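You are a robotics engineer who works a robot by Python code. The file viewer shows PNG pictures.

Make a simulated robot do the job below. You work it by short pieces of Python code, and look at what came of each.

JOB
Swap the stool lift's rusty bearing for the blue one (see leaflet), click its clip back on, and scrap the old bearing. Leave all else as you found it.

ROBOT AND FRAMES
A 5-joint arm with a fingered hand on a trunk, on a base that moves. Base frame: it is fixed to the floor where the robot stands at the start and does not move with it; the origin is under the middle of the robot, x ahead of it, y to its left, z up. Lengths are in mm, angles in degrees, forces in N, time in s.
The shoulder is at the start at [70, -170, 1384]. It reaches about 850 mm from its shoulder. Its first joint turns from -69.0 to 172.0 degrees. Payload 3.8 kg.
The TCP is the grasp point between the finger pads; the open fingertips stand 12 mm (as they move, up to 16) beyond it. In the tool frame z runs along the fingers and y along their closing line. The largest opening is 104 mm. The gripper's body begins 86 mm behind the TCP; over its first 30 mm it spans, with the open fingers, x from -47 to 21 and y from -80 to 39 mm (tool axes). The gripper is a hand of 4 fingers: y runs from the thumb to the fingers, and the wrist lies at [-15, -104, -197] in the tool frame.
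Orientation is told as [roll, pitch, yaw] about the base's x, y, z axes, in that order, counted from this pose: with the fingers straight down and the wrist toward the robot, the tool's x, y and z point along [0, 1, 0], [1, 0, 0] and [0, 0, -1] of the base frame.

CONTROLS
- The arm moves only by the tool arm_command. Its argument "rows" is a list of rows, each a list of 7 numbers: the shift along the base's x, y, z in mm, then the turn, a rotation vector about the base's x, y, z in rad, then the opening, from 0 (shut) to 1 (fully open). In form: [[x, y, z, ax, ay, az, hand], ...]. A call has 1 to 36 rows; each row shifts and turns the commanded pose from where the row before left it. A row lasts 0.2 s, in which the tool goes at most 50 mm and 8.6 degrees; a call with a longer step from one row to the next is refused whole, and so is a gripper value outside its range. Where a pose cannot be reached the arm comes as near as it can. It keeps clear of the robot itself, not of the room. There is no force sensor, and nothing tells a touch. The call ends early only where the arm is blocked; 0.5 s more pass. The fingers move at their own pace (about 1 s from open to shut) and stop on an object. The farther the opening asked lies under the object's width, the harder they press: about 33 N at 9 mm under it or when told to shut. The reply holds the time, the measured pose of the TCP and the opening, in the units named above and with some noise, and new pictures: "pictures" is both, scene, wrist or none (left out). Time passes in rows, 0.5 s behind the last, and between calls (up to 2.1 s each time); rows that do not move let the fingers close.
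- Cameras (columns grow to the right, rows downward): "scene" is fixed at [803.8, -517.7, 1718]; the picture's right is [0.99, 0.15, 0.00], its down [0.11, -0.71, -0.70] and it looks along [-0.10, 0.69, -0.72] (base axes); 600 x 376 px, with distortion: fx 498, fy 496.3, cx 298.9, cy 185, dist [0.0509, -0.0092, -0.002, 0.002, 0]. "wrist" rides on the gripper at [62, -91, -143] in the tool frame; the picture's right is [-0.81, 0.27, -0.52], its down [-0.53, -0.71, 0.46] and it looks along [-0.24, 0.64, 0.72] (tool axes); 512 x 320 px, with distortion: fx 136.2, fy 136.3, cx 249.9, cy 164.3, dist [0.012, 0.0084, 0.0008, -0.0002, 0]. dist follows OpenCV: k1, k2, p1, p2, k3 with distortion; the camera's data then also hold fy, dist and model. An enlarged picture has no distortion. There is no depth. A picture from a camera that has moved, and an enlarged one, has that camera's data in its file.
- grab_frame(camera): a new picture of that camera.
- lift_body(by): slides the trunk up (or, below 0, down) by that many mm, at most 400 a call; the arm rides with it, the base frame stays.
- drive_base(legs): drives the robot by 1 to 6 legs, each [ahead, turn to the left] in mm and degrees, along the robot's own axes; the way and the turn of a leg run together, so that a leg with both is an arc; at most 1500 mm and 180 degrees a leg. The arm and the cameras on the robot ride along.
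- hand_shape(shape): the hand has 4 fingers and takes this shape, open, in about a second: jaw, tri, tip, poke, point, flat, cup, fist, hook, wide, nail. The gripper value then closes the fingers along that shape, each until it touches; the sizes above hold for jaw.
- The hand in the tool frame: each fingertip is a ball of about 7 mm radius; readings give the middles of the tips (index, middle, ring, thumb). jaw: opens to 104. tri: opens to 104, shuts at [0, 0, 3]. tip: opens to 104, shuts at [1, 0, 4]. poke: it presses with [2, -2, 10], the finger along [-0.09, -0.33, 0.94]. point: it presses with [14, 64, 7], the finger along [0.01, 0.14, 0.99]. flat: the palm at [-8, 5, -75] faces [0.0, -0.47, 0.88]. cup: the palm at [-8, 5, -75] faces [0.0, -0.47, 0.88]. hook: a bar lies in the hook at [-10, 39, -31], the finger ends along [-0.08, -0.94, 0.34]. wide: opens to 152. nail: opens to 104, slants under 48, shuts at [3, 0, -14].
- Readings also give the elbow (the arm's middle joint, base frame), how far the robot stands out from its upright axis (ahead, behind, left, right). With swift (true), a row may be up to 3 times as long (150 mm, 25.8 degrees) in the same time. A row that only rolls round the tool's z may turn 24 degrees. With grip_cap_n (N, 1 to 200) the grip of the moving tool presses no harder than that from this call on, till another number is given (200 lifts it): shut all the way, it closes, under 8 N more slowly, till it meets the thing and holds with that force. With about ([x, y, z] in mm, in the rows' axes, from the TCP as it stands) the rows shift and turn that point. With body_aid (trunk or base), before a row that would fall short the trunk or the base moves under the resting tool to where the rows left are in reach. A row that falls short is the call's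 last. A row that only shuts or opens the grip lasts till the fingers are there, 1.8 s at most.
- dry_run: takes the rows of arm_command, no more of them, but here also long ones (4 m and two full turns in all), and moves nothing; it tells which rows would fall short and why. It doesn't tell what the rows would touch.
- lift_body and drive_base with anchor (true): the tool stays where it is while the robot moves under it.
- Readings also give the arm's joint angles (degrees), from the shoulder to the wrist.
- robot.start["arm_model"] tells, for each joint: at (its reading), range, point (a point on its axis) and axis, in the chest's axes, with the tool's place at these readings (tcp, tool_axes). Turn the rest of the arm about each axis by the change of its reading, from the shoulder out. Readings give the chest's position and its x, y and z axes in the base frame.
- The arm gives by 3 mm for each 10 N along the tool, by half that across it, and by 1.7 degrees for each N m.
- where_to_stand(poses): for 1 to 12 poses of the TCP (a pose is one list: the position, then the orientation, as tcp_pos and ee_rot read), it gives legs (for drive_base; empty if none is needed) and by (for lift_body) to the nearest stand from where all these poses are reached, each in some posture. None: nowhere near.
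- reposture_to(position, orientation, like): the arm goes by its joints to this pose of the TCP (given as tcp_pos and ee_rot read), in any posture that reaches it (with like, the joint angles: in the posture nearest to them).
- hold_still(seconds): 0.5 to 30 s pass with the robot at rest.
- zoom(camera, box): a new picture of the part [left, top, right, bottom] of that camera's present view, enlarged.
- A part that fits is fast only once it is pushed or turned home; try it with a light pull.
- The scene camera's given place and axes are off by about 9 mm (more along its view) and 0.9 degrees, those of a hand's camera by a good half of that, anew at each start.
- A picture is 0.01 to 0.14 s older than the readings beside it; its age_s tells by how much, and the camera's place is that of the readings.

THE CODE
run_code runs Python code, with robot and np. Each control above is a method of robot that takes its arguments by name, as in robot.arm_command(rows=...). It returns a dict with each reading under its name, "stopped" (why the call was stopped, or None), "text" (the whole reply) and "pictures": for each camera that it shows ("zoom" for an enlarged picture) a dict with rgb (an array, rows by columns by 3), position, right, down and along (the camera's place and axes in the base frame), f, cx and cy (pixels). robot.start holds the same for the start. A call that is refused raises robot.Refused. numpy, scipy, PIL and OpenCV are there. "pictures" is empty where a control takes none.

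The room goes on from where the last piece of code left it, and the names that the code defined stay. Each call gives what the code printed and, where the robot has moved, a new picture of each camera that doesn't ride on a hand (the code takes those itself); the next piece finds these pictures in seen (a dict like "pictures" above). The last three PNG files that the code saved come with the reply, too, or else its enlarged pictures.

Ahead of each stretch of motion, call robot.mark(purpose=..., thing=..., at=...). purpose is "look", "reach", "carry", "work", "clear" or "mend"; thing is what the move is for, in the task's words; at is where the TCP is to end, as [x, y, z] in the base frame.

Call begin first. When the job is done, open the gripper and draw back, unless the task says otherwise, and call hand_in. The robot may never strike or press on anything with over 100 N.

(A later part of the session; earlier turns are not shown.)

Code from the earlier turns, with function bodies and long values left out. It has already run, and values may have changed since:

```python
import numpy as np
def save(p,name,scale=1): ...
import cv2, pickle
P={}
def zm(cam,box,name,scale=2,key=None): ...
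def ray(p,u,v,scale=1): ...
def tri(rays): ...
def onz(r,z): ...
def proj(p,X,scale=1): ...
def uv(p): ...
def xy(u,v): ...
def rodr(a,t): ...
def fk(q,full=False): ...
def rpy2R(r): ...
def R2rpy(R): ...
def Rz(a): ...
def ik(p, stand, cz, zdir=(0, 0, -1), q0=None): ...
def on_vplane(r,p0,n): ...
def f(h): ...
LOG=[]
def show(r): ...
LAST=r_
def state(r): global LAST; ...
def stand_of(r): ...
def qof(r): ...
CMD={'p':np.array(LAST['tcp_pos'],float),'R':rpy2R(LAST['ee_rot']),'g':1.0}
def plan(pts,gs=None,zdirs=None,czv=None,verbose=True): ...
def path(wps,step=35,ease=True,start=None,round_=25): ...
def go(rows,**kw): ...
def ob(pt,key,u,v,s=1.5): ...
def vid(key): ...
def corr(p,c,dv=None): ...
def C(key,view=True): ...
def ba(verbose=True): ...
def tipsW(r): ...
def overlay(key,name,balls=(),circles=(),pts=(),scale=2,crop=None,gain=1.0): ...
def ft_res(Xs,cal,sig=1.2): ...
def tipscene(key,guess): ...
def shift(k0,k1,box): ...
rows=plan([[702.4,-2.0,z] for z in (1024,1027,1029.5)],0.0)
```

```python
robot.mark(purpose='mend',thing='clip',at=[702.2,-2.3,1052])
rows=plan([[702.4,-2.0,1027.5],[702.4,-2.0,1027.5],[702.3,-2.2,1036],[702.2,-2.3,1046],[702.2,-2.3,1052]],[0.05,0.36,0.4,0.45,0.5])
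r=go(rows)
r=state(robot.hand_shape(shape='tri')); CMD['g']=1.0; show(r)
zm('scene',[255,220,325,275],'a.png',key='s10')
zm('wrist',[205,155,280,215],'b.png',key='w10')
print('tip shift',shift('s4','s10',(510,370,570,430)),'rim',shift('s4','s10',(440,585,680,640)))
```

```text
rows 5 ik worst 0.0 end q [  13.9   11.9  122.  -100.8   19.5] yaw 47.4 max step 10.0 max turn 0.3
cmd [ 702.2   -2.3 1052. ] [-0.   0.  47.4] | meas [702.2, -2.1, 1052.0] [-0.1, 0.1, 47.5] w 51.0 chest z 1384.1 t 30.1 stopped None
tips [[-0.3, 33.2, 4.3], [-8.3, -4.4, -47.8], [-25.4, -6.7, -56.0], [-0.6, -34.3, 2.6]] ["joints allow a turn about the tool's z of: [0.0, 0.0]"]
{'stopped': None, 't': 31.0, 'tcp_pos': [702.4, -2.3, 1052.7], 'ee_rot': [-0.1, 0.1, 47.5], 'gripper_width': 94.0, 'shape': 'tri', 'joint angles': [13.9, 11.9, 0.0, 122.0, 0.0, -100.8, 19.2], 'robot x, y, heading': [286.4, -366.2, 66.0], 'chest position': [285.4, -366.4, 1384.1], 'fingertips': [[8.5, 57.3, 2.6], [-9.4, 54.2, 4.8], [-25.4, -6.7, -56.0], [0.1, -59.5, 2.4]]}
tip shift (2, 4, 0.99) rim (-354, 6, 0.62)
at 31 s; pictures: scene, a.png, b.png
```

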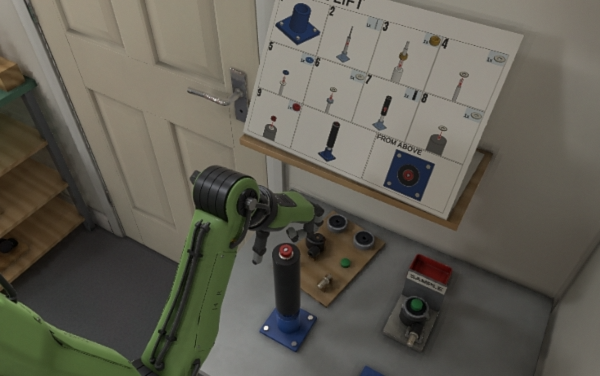

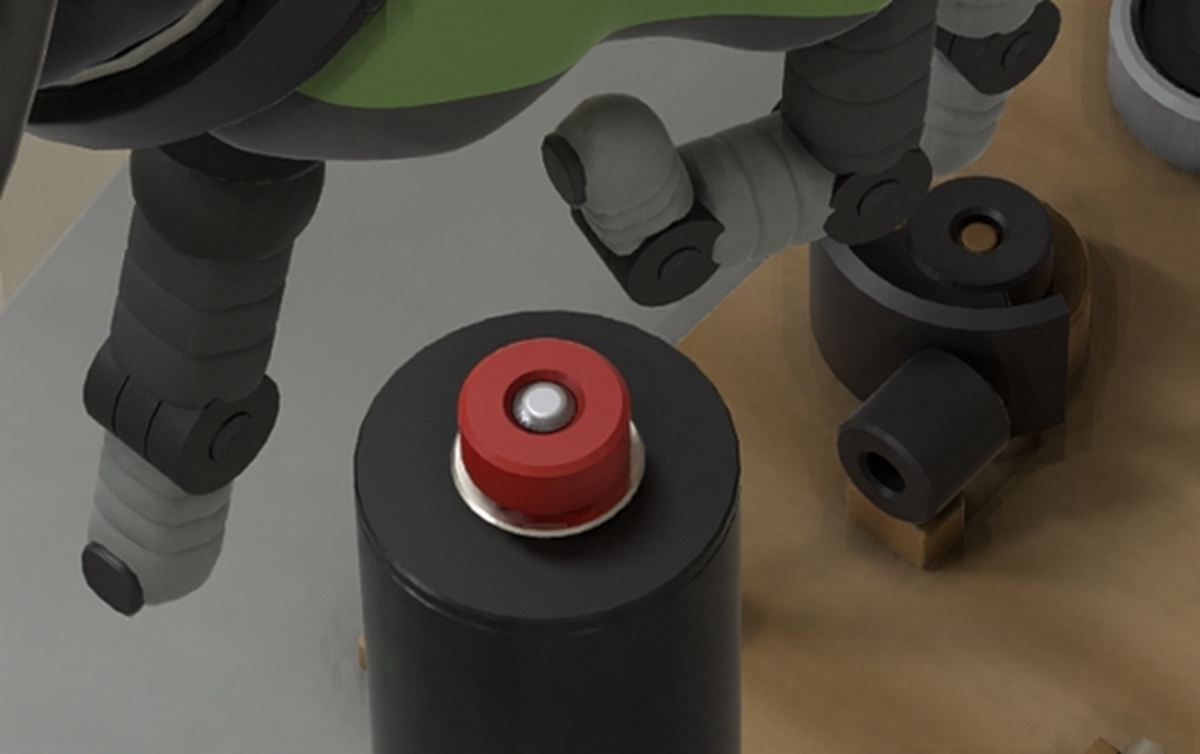

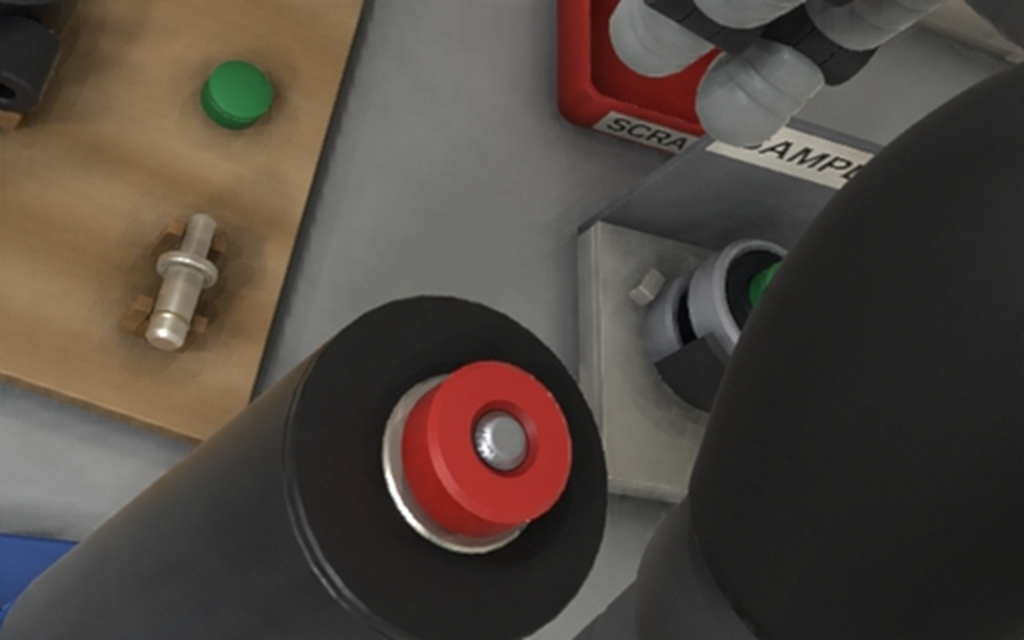

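```python
robot.mark(purpose='reach',thing='clip',at=[701.5,-3.5,1027.5])
rows=plan([[702,-2.6,1049],[701.8,-3.0,1043],[701.6,-3.3,1036],[701.5,-3.4,1030],[701.5,-3.4,1027.7],[701.5,-3.4,1027.7]],[0.75,0.55,0.42,0.36,0.33,0.0])
r=go(rows,grip_cap_n=20)
zm('scene',[255,220,325,275],'a.png',key='s11')
zm('wrist',[215,155,290,215],'b.png',key='w11')
print('tip shift',shift('s4','s11',(510,370,570,430)))
```

```text
rows 6 ik worst 0.0 end q [ 11.1  11.8 120.  -95.8  19.4] yaw 48.1 max step 7.0 max turn 0.2
cmd [ 701.5   -3.4 1027.7] [ 0.   0.  48.1] | meas [700.9, -3.4, 1027.1] [0.0, 0.1, 48.0] w 10.7 chest z 1384.1 t 34.0 stopped None
tips [[9.0, 9.3, 3.3], [-10.7, 8.6, 3.1], [-25.5, -6.8, -59.8], [1.2, -10.1, 1.5]] ["joints allow a turn about the tool's z of: [0.0, 0.0]"]
tip shift (9, 0, 0.96)
at 34 s; pictures: scene, a.png, b.png
```

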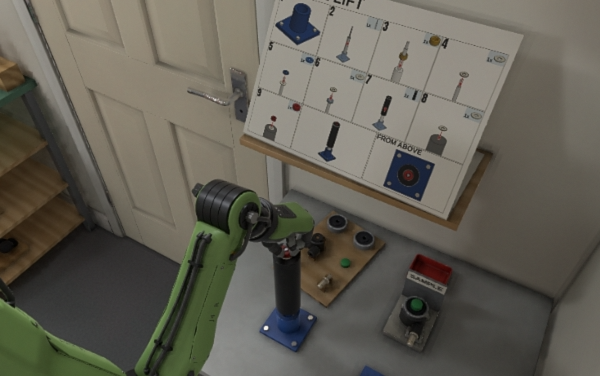

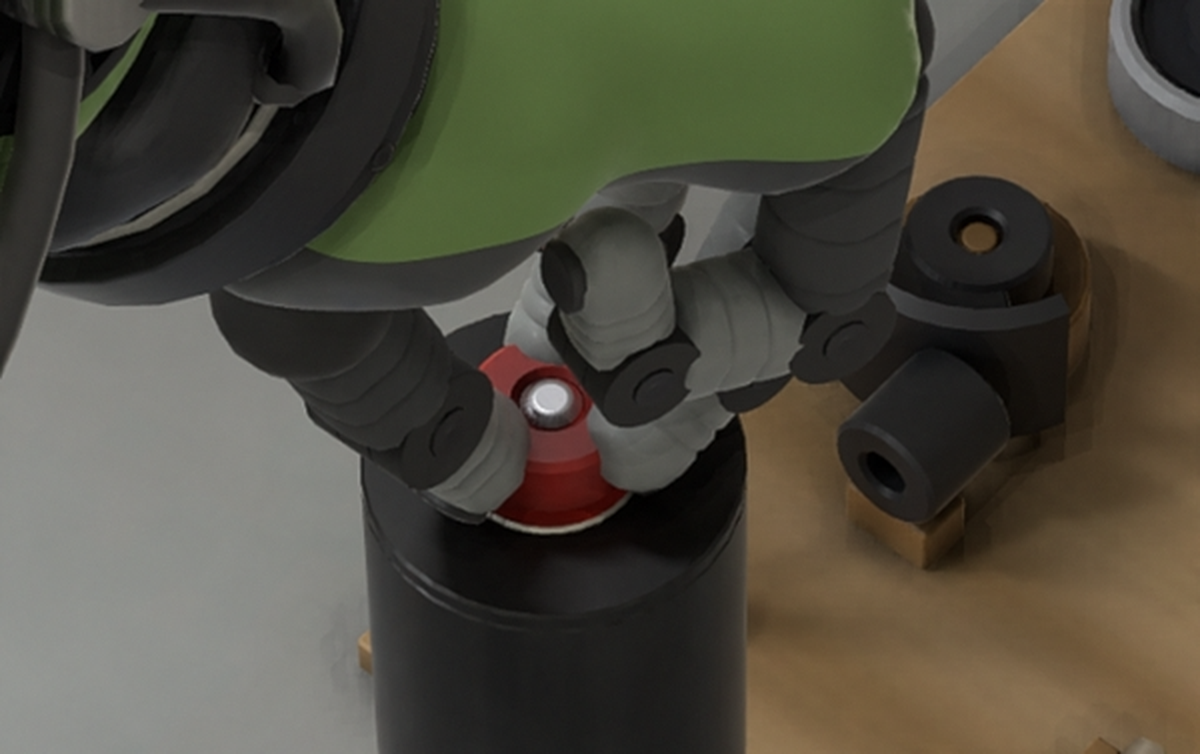

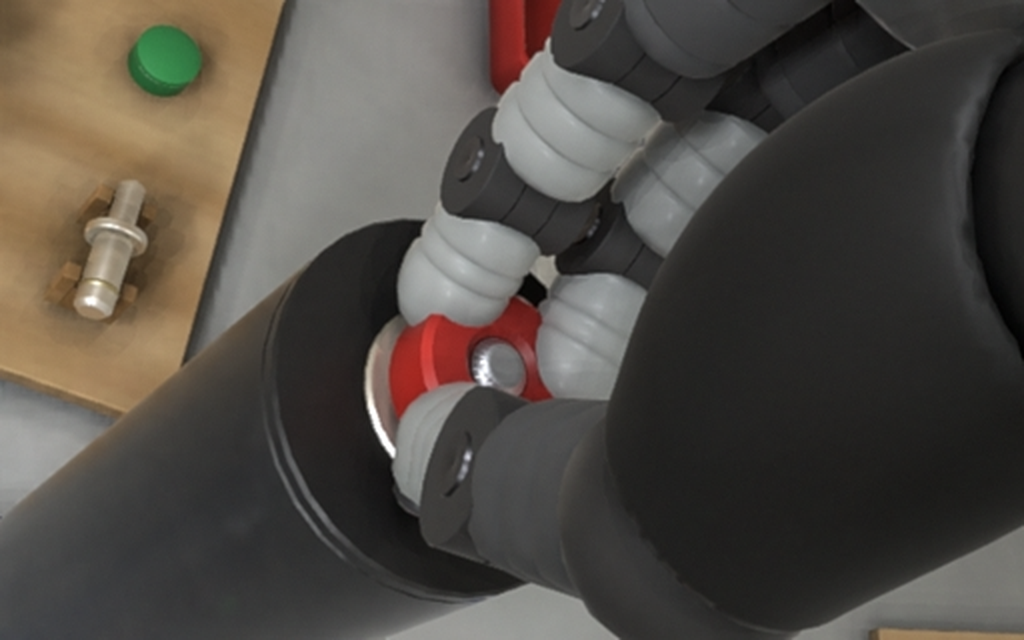

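```python
robot.mark(purpose='work',thing='stool lift',at=[700.8,-3.4,1016])
rows=plan([[700.8,-3.4,z] for z in (1024,1020,1017,1015)],0.0)
r=go(rows)
zm('scene',[255,220,325,275],'a.png',key='s12')
print('tip shift',shift('s4','s12',(520,378,562,420)))
rows=plan([[700.8,-3.4,z] for z in (1020,1025,1029,1032)],0.0)
r=go(rows)
zm('scene',[255,220,325,275],'b.png',key='s13')
zm('wrist',[215,155,290,215],'c.png',key='w13')
print('tip shift',shift('s4','s13',(520,378,562,420)))
```

```text
rows 4 ik worst 0.0 end q [  9.7  11.6 118.7 -93.2  19.2] yaw 48.5 max step 4.0 max turn 0.2
cmd [ 700.8   -3.4 1015. ] [ 0.  -0.  48.5] | meas [697.9, -1.9, 1025.4] [0.3, -1.2, 48.8] w 3.1 chest z 1382.8 t 35.3 stopped None
tips [[10.3, 14.3, 4.9], [-8.9, 0.5, 1.8], [-24.9, -7.1, -58.0], [1.8, -9.2, 2.7]] ["joints allow a turn about the tool's z of: [0.0, 0.0]"]
tip shift (-13, -38, 0.97)
rows 4 ik worst 0.0 end q [ 12.1  11.8 119.9 -96.8  19.4] yaw 47.8 max step 5.0 max turn 0.4
cmd [ 700.8   -3.4 1032. ] [-0.   0.  47.8] | meas [699.0, -4.2, 1031.2] [0.4, 0.0, 47.8] w 0.0 chest z 1384.8 t 37.6 stopped None
tips [[5.6, -4.3, -0.8], [-9.8, -8.6, -3.0], [-24.9, -4.7, -64.8], [0.4, 17.5, -6.8]] ["joints allow a turn about the tool's z of: [0.0, 0.0]"]
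tip shift (437, -159, 0.76)
at 38 s; pictures: scene, a.png, b.png, c.png
```

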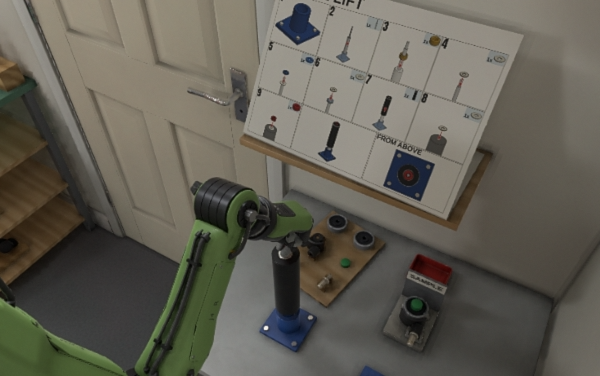

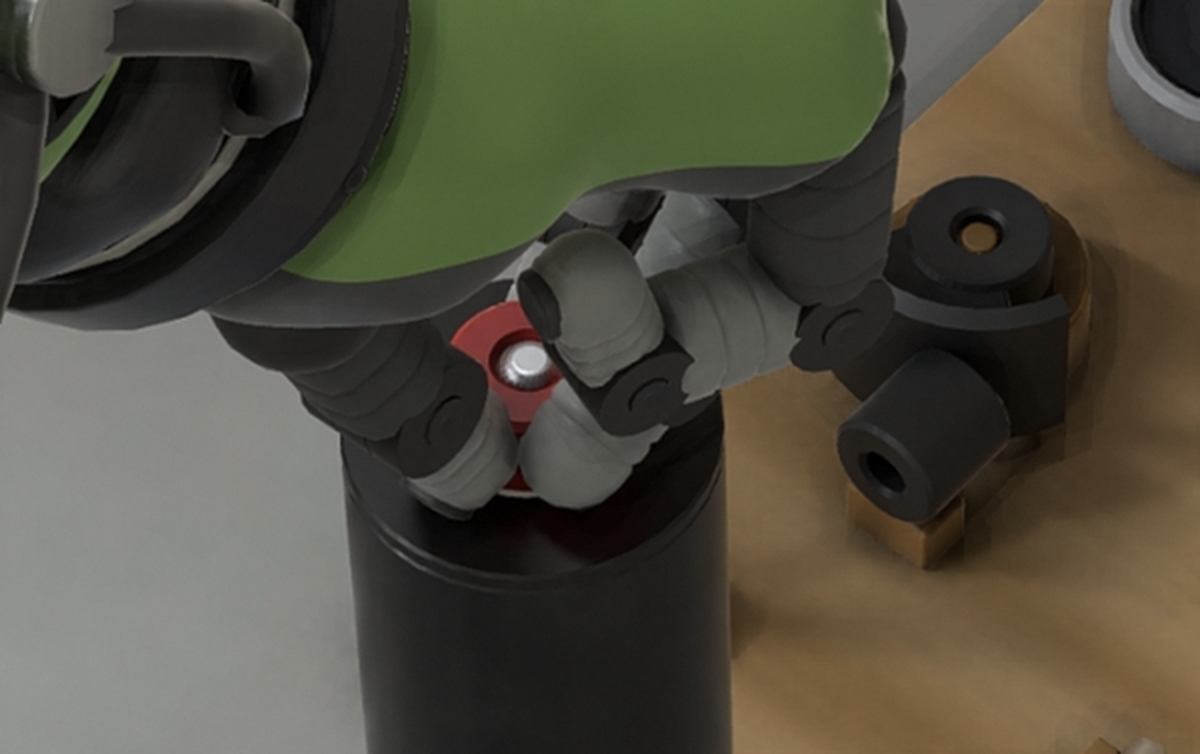

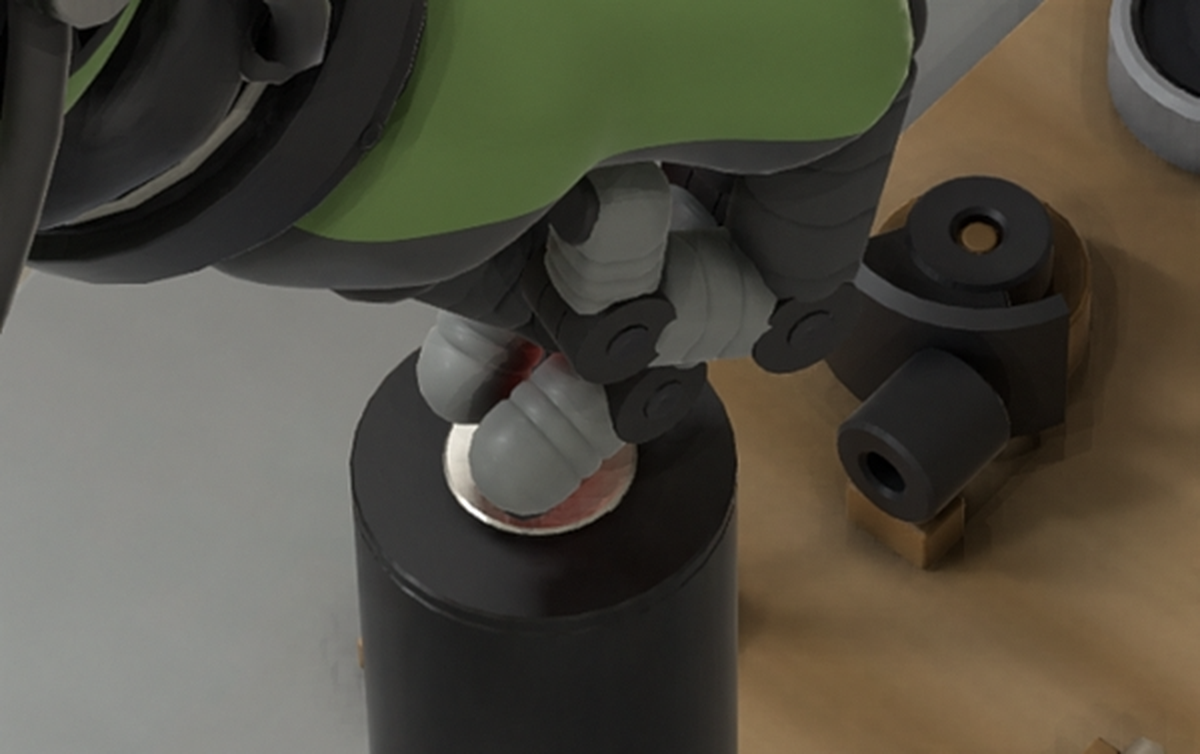

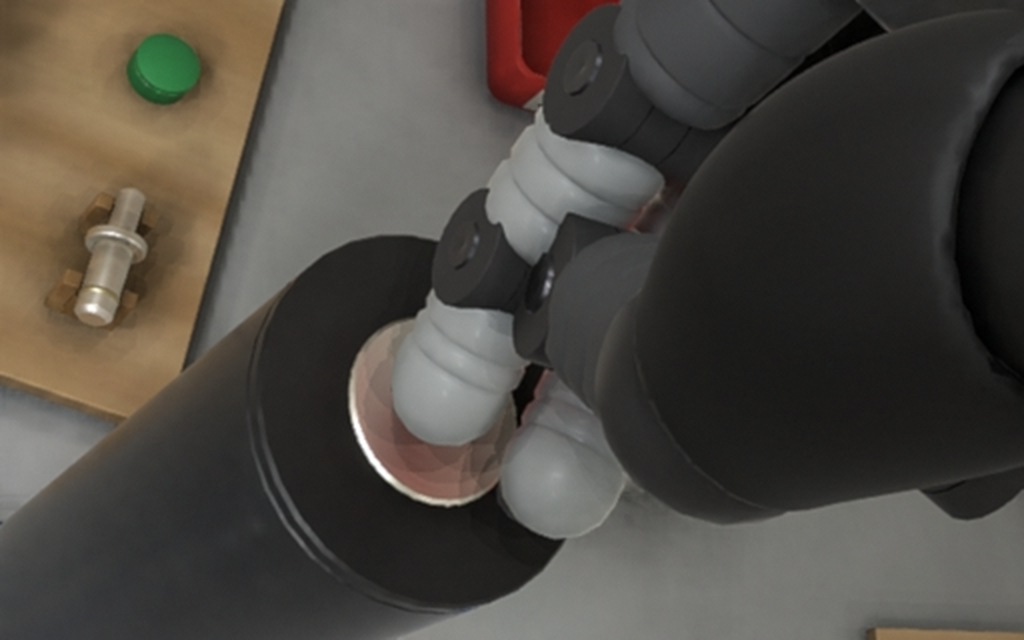

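```python
R13=LAST
zm('scene',[272,228,308,262],'a.png')
zm('wrist',[235,160,285,200],'b.png')
g=robot.grab_frame(camera='wrist')['pictures']['wrist']; save(g,'c.png',3)
print(R13['text'])
```

```text
t: 37.6
tcp_pos: [699.0, -4.2, 1031.2]
ee_rot: [0.4, 0.0, 47.8]
gripper_width: 0.0
shape: tri
fingertips: [[5.6, -4.3, -0.8], [-9.8, -8.6, -3.0], [-24.9, -4.7, -64.8], [0.4, 17.5, -6.8]]
joint angles: [11.3, 11.6, 0.0, 120.7, 0.0, -96.8, 19.7]
elbow: [568.2, -310.6, 1063.6]
joints allow a turn about the tool's z of: [0.0, 0.0]
trunk travel left (down, up): [-836.0, 104.0]
robot x, y, heading: [286.4, -366.2, 66.0]
stands out: [541.0, 272.0, 309.0, 309.0]
chest position: [285.4, -366.7, 1384.8]
chest axes: [[0.4058, 0.914, -0.0002], [-0.914, 0.4058, 0.0003], [0.0004, 0.0, 1.0]]
at 39 s; pictures: a.png, b.png, c.png
```

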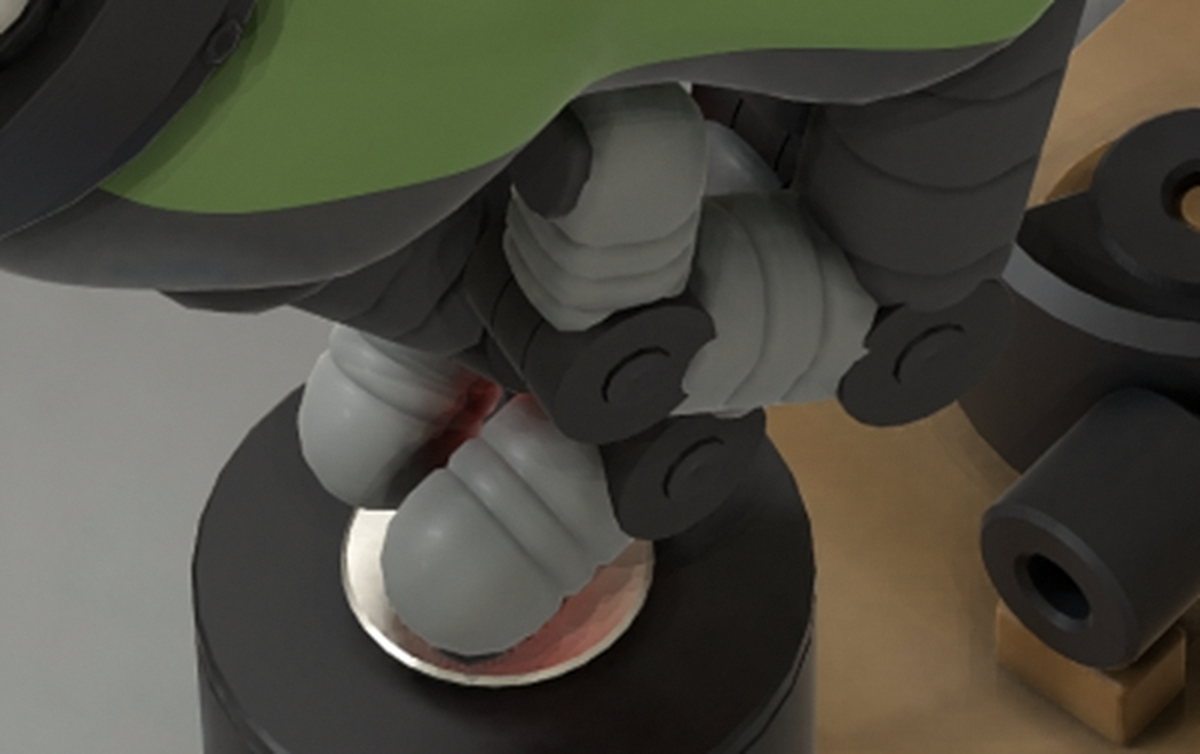

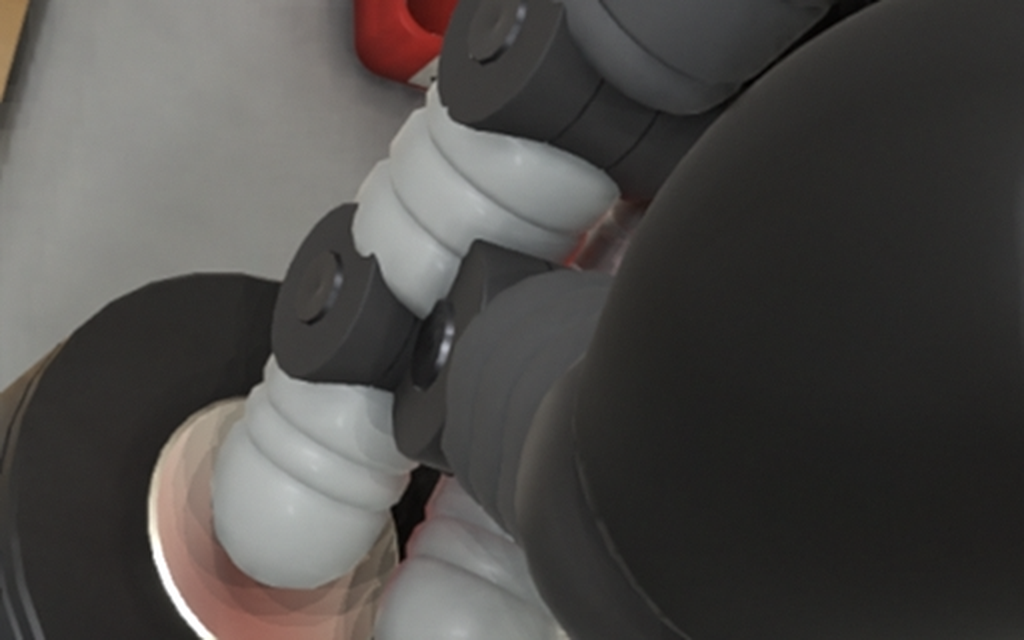

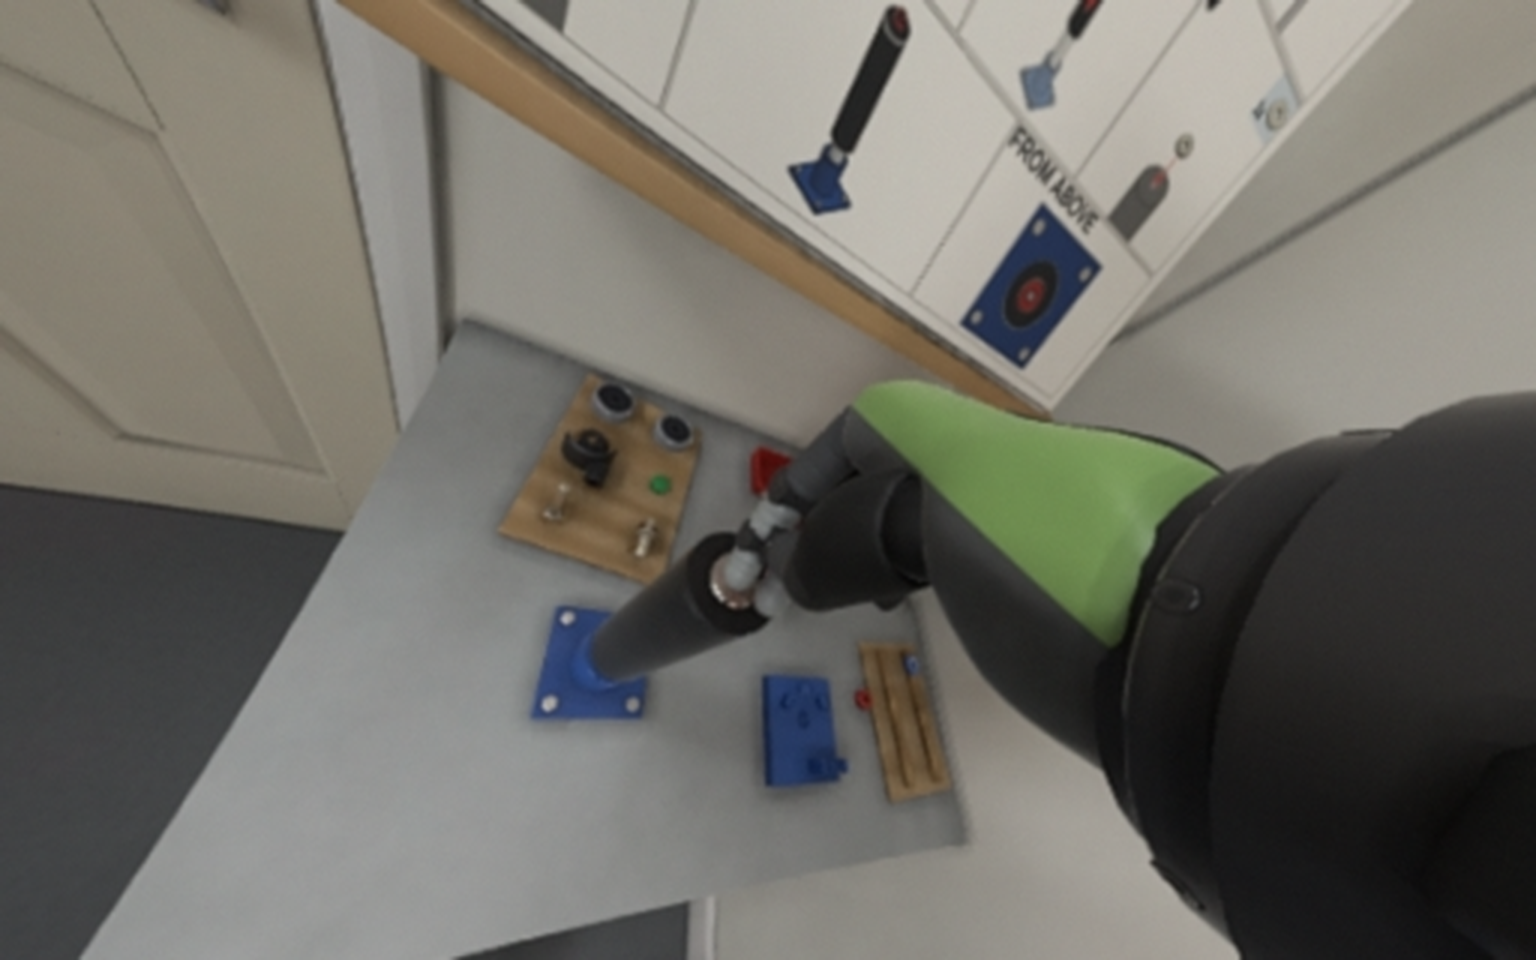

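```python
zm('wrist',[250,208,325,270],'a.png',key='w13_clip')
robot.mark(purpose='mend',thing='sleeve',at=[701,-3.4,1052])
rows=plan([[700.8,-3.4,1040],[700.8,-3.4,1048],[700.8,-3.4,1052],[700.8,-3.4,1052]],[0,0.1,0.5,0.7])
r=go(rows,grip_cap_n=10); R14=r
zm('scene',[255,220,325,275],'b.png',key='s14')
zm('wrist',[205,155,280,215],'c.png',key='w14')
print('tip shift',shift('s4','s14',(520,378,562,420)))
```

```text
rows 4 ik worst 0.0 end q [  13.7   11.8  122.2 -100.7   19.4] yaw 47.5 max step 8.0 max turn 0.2
cmd [ 700.8   -3.4 1052. ] [ 0.   0.  47.5] | meas [701.1, -2.6, 1051.1] [-0.1, -0.1, 47.6] w 71.6 chest z 1384.8 t 41.4 stopped None
tips [[8.9, 42.4, 4.4], [-8.8, 43.2, 4.0], [-25.4, -6.8, -54.8], [-0.1, -45.3, 2.7]] ["joints allow a turn about the tool's z of: [0.0, 0.0]"]
tip shift (-5, 4, 0.79)
at 41 s; pictures: scene, a.png, b.png, c.png
```

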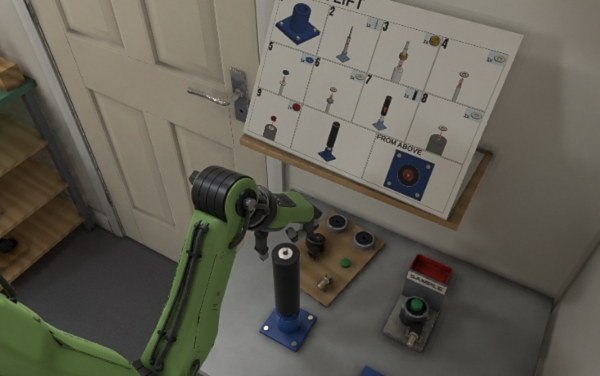

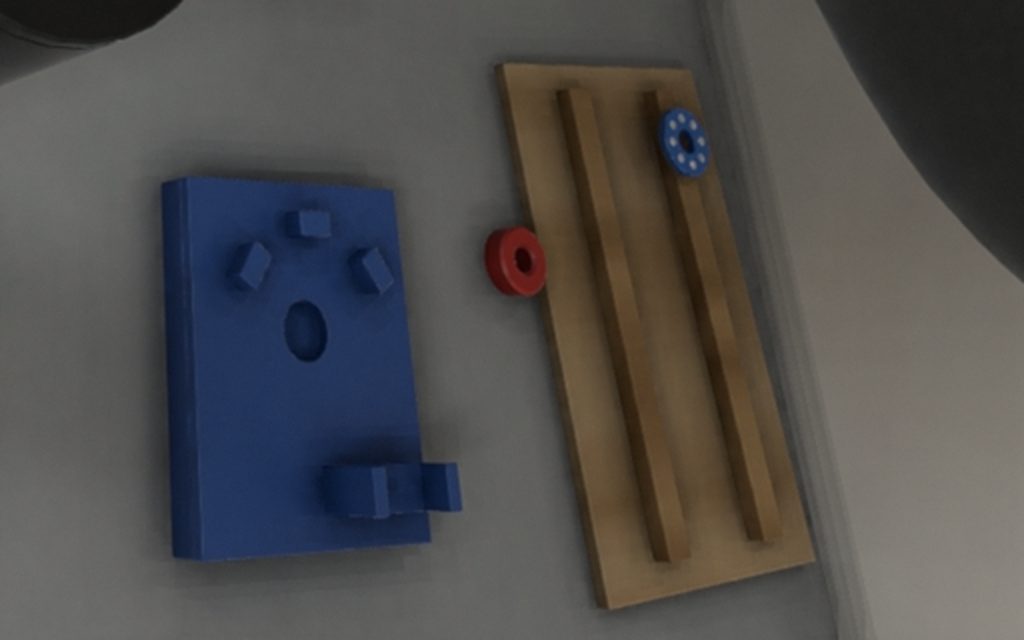

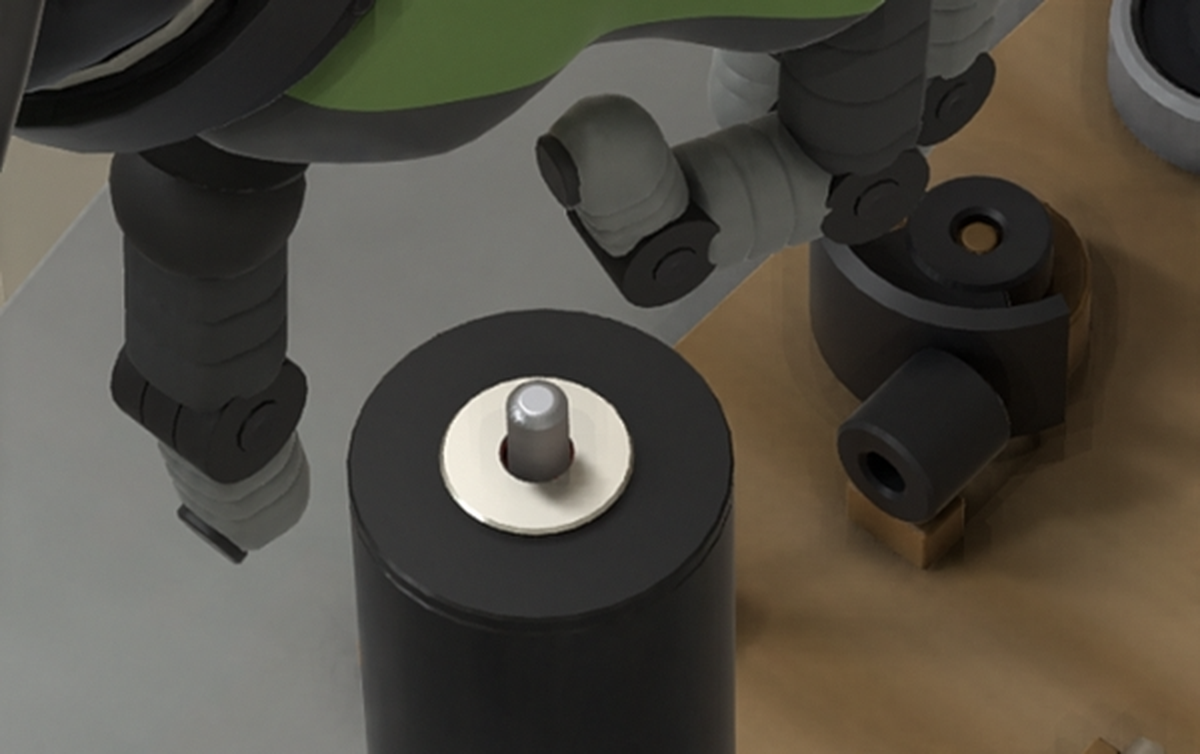

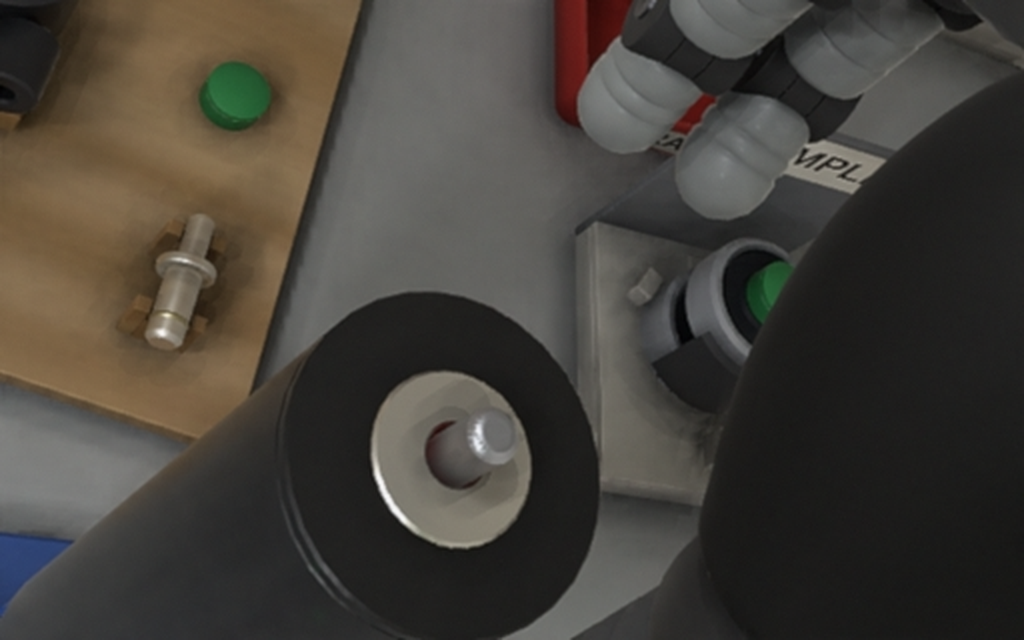

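```python
def to_tool(r,x): return rpy2R(r['ee_rot']).T@(np.array(x)-r['tcp_pos'])
def on_toolplane(key,r,u,v,axis,val):
    R=rpy2R(r['ee_rot']); return to_tool(r,on_vplane(ray(C(key),u,v,2),np.array(r['tcp_pos'])+val*R[:,axis],R[:,axis]))
for nm,(u,v) in dict(dip=(673,263),pip=(877,200),tipc=(620,150)).items():
    print(nm,on_toolplane('s14',R14,u,v,0,-33 if nm!='tipc' else -25.4))
with np.printoptions(precision=2,suppress=True):
    print('tip',tri([ray(C('s14'),536,401,2),ray(C('w14'),497,433,2)]))
    print('washer top',tri([ray(C('s14'),537,453,2),ray(C('w14'),453,457,2)]))
    print('clip',onz(ray(C('w13_clip'),524,261,2),771), 'brg',onz(ray(C('w13_clip'),686,142,2),779.5))
st,cz=stand_of(LAST)
for p in [xy(70,200),xy(60,120),xy(80,280),xy(100,60)]:
    print(p,proj(C('s0'),[[*p,760],[*p,928]]))
    for z,c in [(1195,1488),(912,1488),(1195-104,1384),(912,1384)]:
        q,e,rr,_=ik([*p,z],st,c); print('   ',z,c,round(e,1),q,rr[2])
for z,c in [(1000,1384),(1091,1384),(1195,1488)]:
    q,e,rr,_=ik([701,-3.5,z],st,c); print('lift',z,c,round(e,1),q,rr[2])
```

```text
dip [-33.   -4.4 -40.5]
pip [-33.   27.1 -27.6]
tipc [-25.4  -6.1 -55.6]
tip (array([ 700.47,   -3.55, 1028.39]), [np.float64(0.016594911566027094), np.float64(0.016594911565982324)])
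washer top (array([ 700.15,   -3.29, 1016.68]), [np.float64(0.26023774375420333), np.float64(0.26023774375442826)])
clip [ 993.8  -142.61  771.  ] brg [1092.97 -135.27  779.5 ]
[592.3  74.7] [[246.2 288.1]
 [239.9 242.1]]
    1195 1488 0.0 [  23.    -7.6  118.4 -105.2  -11.7] 78.47540918059418
    912 1488 0.0 [  7.9  -5.3  78.3 -49.5  -8.7] 73.72595229294238
    1091 1384 0.0 [  23.    -7.6  118.4 -105.2  -11.7] 78.47540918059418
    912 1384 0.0 [  8.3  -6.4  98.8 -70.6 -10.5] 75.39754883156688
[553.3   4.1] [[221.2 313.6]
 [211.5 268.5]]
    1195 1488 0.0 [  13.4  -10.8  134.6 -112.6  -17.6] 82.8458219121988
    912 1488 0.0 [ -5.9  -7.2  93.6 -51.3 -11.9] 74.9025077150961
    1091 1384 0.0 [  13.4  -10.8  134.6 -112.6  -17.6] 82.8458219121988
    912 1384 0.0 [ -5.   -9.  113.7 -72.6 -15. ] 77.37882600326006
[631.3 145.3] [[269.3 264.7]
 [265.8 218.1]]
    1195 1488 0.0 [ 33.1  -5.3  99.7 -96.2  -7.4] 74.93449180492806
    912 1488 0.0 [ 23.7  -3.8  55.8 -42.7  -5.8] 72.21684246122616
    1091 1384 0.0 [ 33.1  -5.3  99.7 -96.2  -7.4] 74.93449180492806
    912 1384 0.0 [ 21.8  -4.5  79.8 -64.9  -6.9] 73.28136508392427
[568.1 -66.4] [[219.3 345. ]
 [208.8 301.4]]
    1195 1488 15.0 [   6.5   -4.   144.  -115.    -7.2] 72.41218896751292
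    912 1488 0.0 [-16.1  -2.5 103.1 -50.   -3.9] 68.52919880012443
    1091 1384 15.0 [   6.5   -4.   144.  -115.    -7.2] 72.41218896751292
    912 1384 0.0 [-15.6  -3.2 123.7 -71.2  -5.2] 69.33155608148961
lift 1000 1384 0.0 [  8.4  11.4 117.  -90.1  19. ] 48.99335648534878
lift 1091 1384 0.0 [  18.9   12.2  125.  -108.9   19.3] 46.42147009334331
lift 1195 1488 0.0 [  18.9   12.2  125.  -108.9   19.3] 46.42147009334331
at 41 s; pictures: none, as the robot has not moved
```

```python
robot.mark(purpose='reach',thing='sleeve',at=[700.3,-3.6,1001])
pts=path([[700.3,-3.8,1001.5]],step=20)
rows=plan(pts+[pts[-1]],[0.68]*(len(pts)-1)+[0.6,0.39])
r=go(rows,grip_cap_n=10); R15=r
zm('scene',[255,225,325,285],'a.png',key='s15')
zm('wrist',[215,145,300,215],'b.png',key='w15')
print('tip shift',shift('s14','s15',(520,378,562,420)))
```

```text
rows 6 ik worst 0.0 end q [  8.4  11.4 117.2 -90.3  18.9] yaw 49.1 max step 16.3 max turn 0.5
cmd [ 700.3   -3.8 1001.5] [ 0.   0.  49.1] | meas [699.6, -5.0, 1003.9] [0.1, -0.2, 49.0] w 41.0 chest z 1384.9 t 44.1 stopped None
tips [[10.0, 29.3, 3.8], [-9.8, 26.5, 3.9], [-24.7, -6.4, -58.0], [0.8, -26.7, 2.7]] ["joints allow a turn about the tool's z of: [0.0, 0.0]"]
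tip shift (28, -4, 0.71)
at 45 s; pictures: scene, a.png, b.png
```

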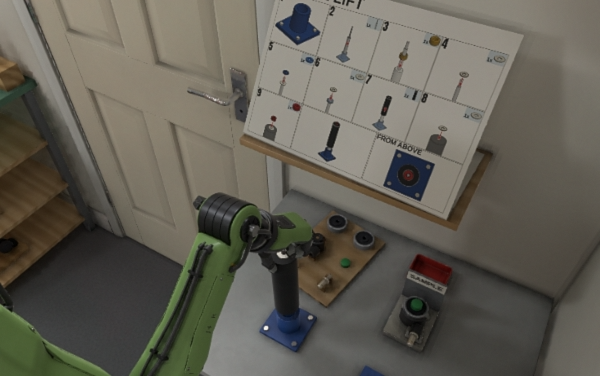

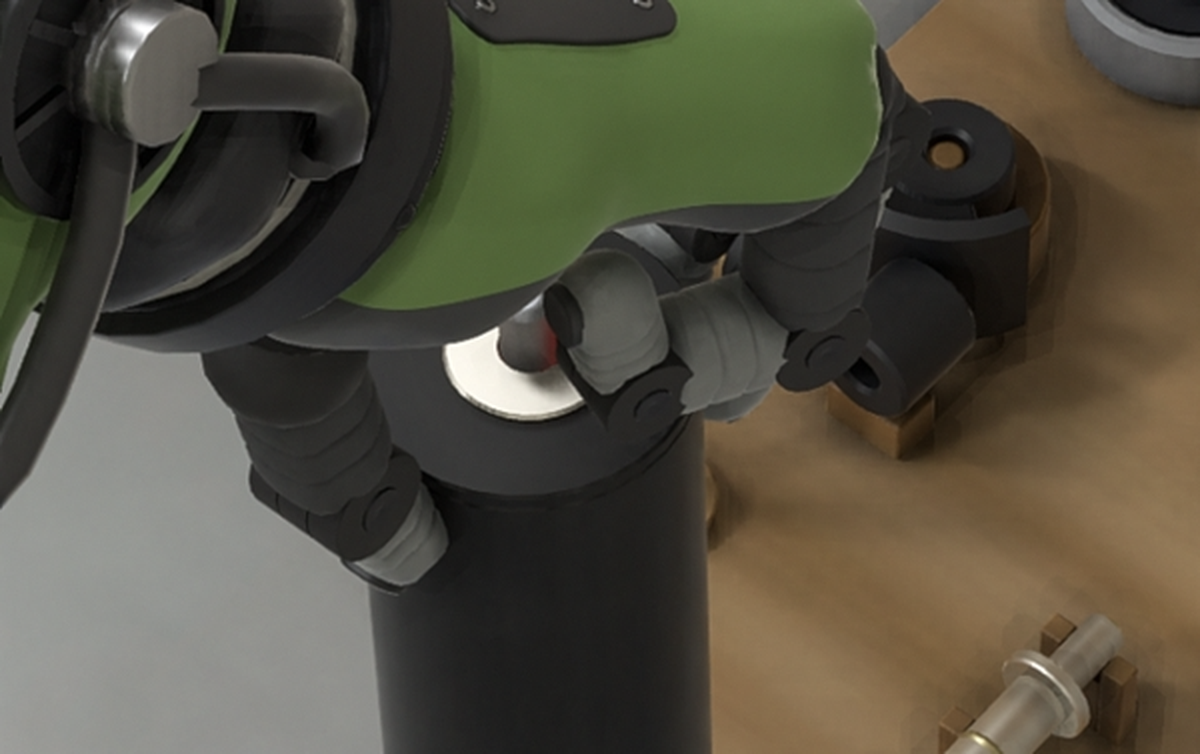

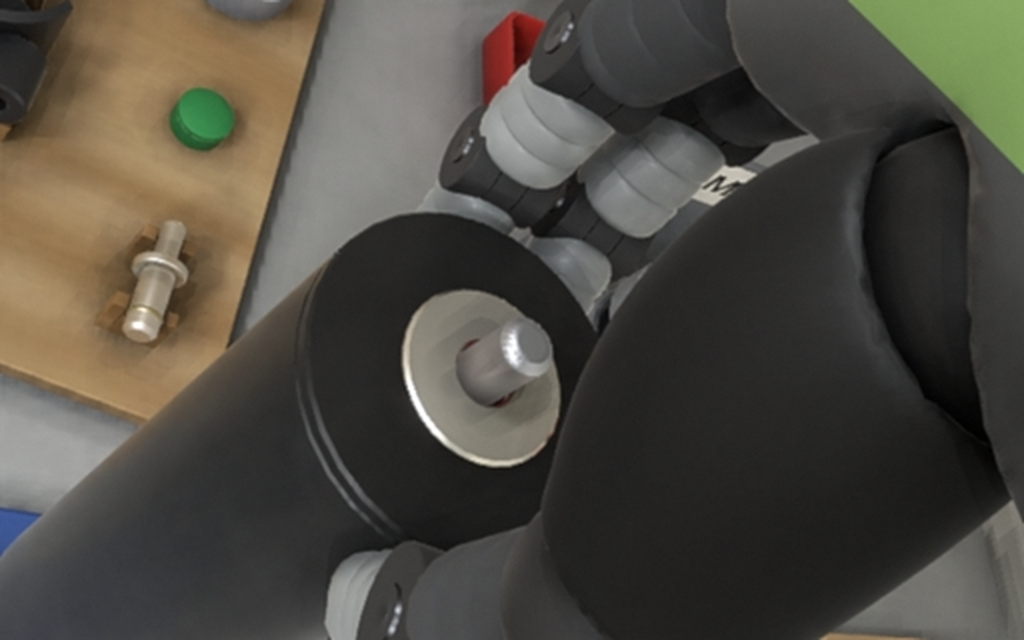

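```python
with np.printoptions(precision=2,suppress=True):
    w=onz(ray(C('w15'),483,377,2),1016.7); print('washer',w,to_tool(R15,w))
robot.mark(purpose='carry',thing='sleeve',at=[*map(float,xy(85,190)),915])
pts=[[700.2,-4.0,z] for z in (1005,1010,1018,1030,1045,1062,1078,1088,1092)]
rows=plan(pts)
r=go(rows); R16=r
zm('scene',[245,190,345,350],'a.png',key='s16')
zm('wrist',[215,145,300,215],'b.png',key='w16')
```

```text
washer [ 696.82   -2.56 1016.7 ] [  3.72   0.07 -12.79]
rows 9 ik worst 0.0 end q [  18.8   12.1  125.1 -108.9   19.2] yaw 46.6 max step 17.0 max turn 0.5
cmd [ 700.2   -4.  1092. ] [-0.   0.  46.6] | meas [700.1, -4.2, 1091.1] [-0.1, -0.2, 46.7] w 39.1 chest z 1384.8 t 47.4 stopped None
tips [[8.9, 27.2, 4.1], [-9.4, 27.8, 3.8], [-25.0, -7.1, -54.6], [0.6, -27.7, 3.0]] ["joints allow a turn about the tool's z of: [0.0, 0.0]"]
at 47 s; pictures: scene, a.png, b.png
```

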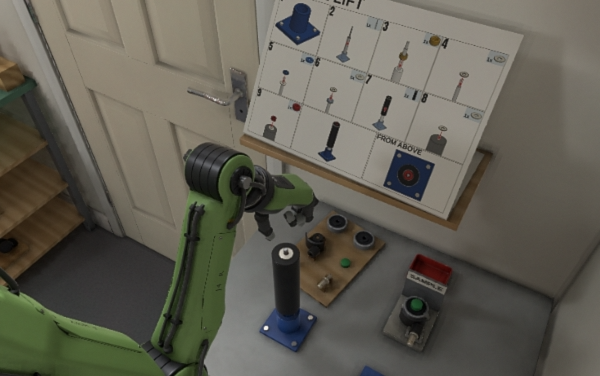

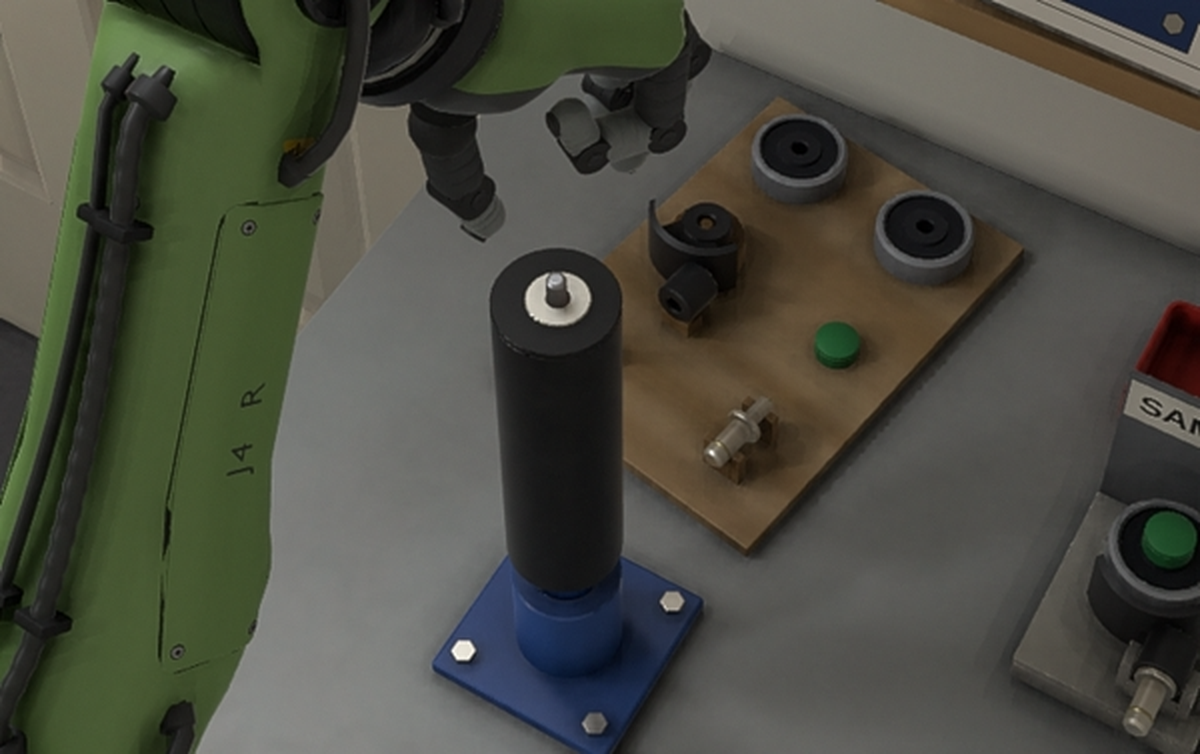

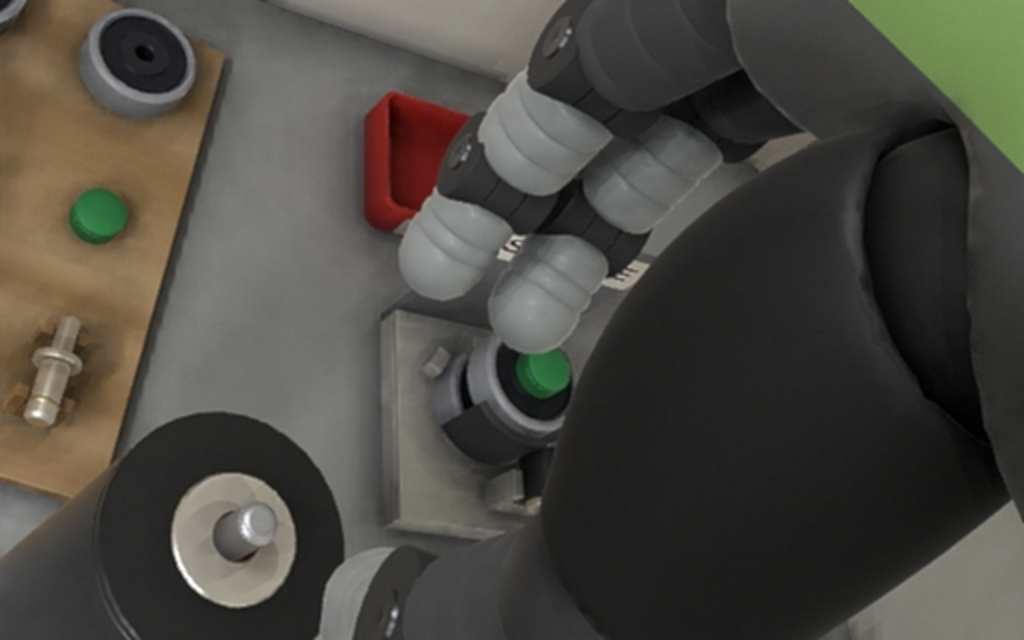

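```python
robot.mark(purpose='mend',thing='sleeve',at=[700.5,-3.4,999])
pts=path([[700.5,-3.4,999]],step=28)
rows=plan(pts+[pts[-1]]*2,[0.55]+[0.66]*(len(pts)-1)+[0.62,0.28])
r=go(rows,grip_cap_n=14); R17=r
zm('wrist',[215,145,300,215],'a.png',key='w17')
robot.mark(purpose='carry',thing='sleeve',at=[*map(float,xy(85,190)),913])
rows=plan([[700.5,-3.4,z] for z in (1002,1006,1012,1018)])
r=go(rows); R18=r
zm('wrist',[215,145,300,215],'b.png',key='w18')
zm('scene',[245,210,345,350],'c.png',key='s18')
```

```text
rows 8 ik worst 0.0 end q [  8.2  11.3 116.8 -89.7  18.9] yaw 49.2 max step 22.7 max turn 0.7
cmd [700.5  -3.4 999. ] [ 0.   0.  49.2] | meas [699.5, -4.2, 1002.6] [-0.1, -0.3, 49.2] w 36.1 chest z 1383.5 t 50.3 stopped None
tips [[9.3, 26.2, 4.3], [-8.6, 24.1, 3.1], [-25.6, -6.8, -57.8], [-1.6, -27.1, 3.6]] ["joints allow a turn about the tool's z of: [0.0, 0.0]"]
rows 4 ik worst 0.0 end q [ 10.2  11.5 119.  -93.9  19.1] yaw 48.5 max step 6.0 max turn 0.2
cmd [ 700.5   -3.4 1018. ] [ 0.  -0.  48.5] | meas [700.4, -5.0, 1017.1] [-0.1, -0.1, 48.5] w 34.3 chest z 1383.3 t 52.0 stopped None
tips [[9.7, 24.5, 3.6], [-9.0, 24.4, 4.0], [-26.2, -3.9, -66.4], [-1.5, -25.1, 2.6]] ["joints allow a turn about the tool's z of: [0.0, 0.0]"]
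at 52 s; pictures: scene, a.png, b.png, c.png
```

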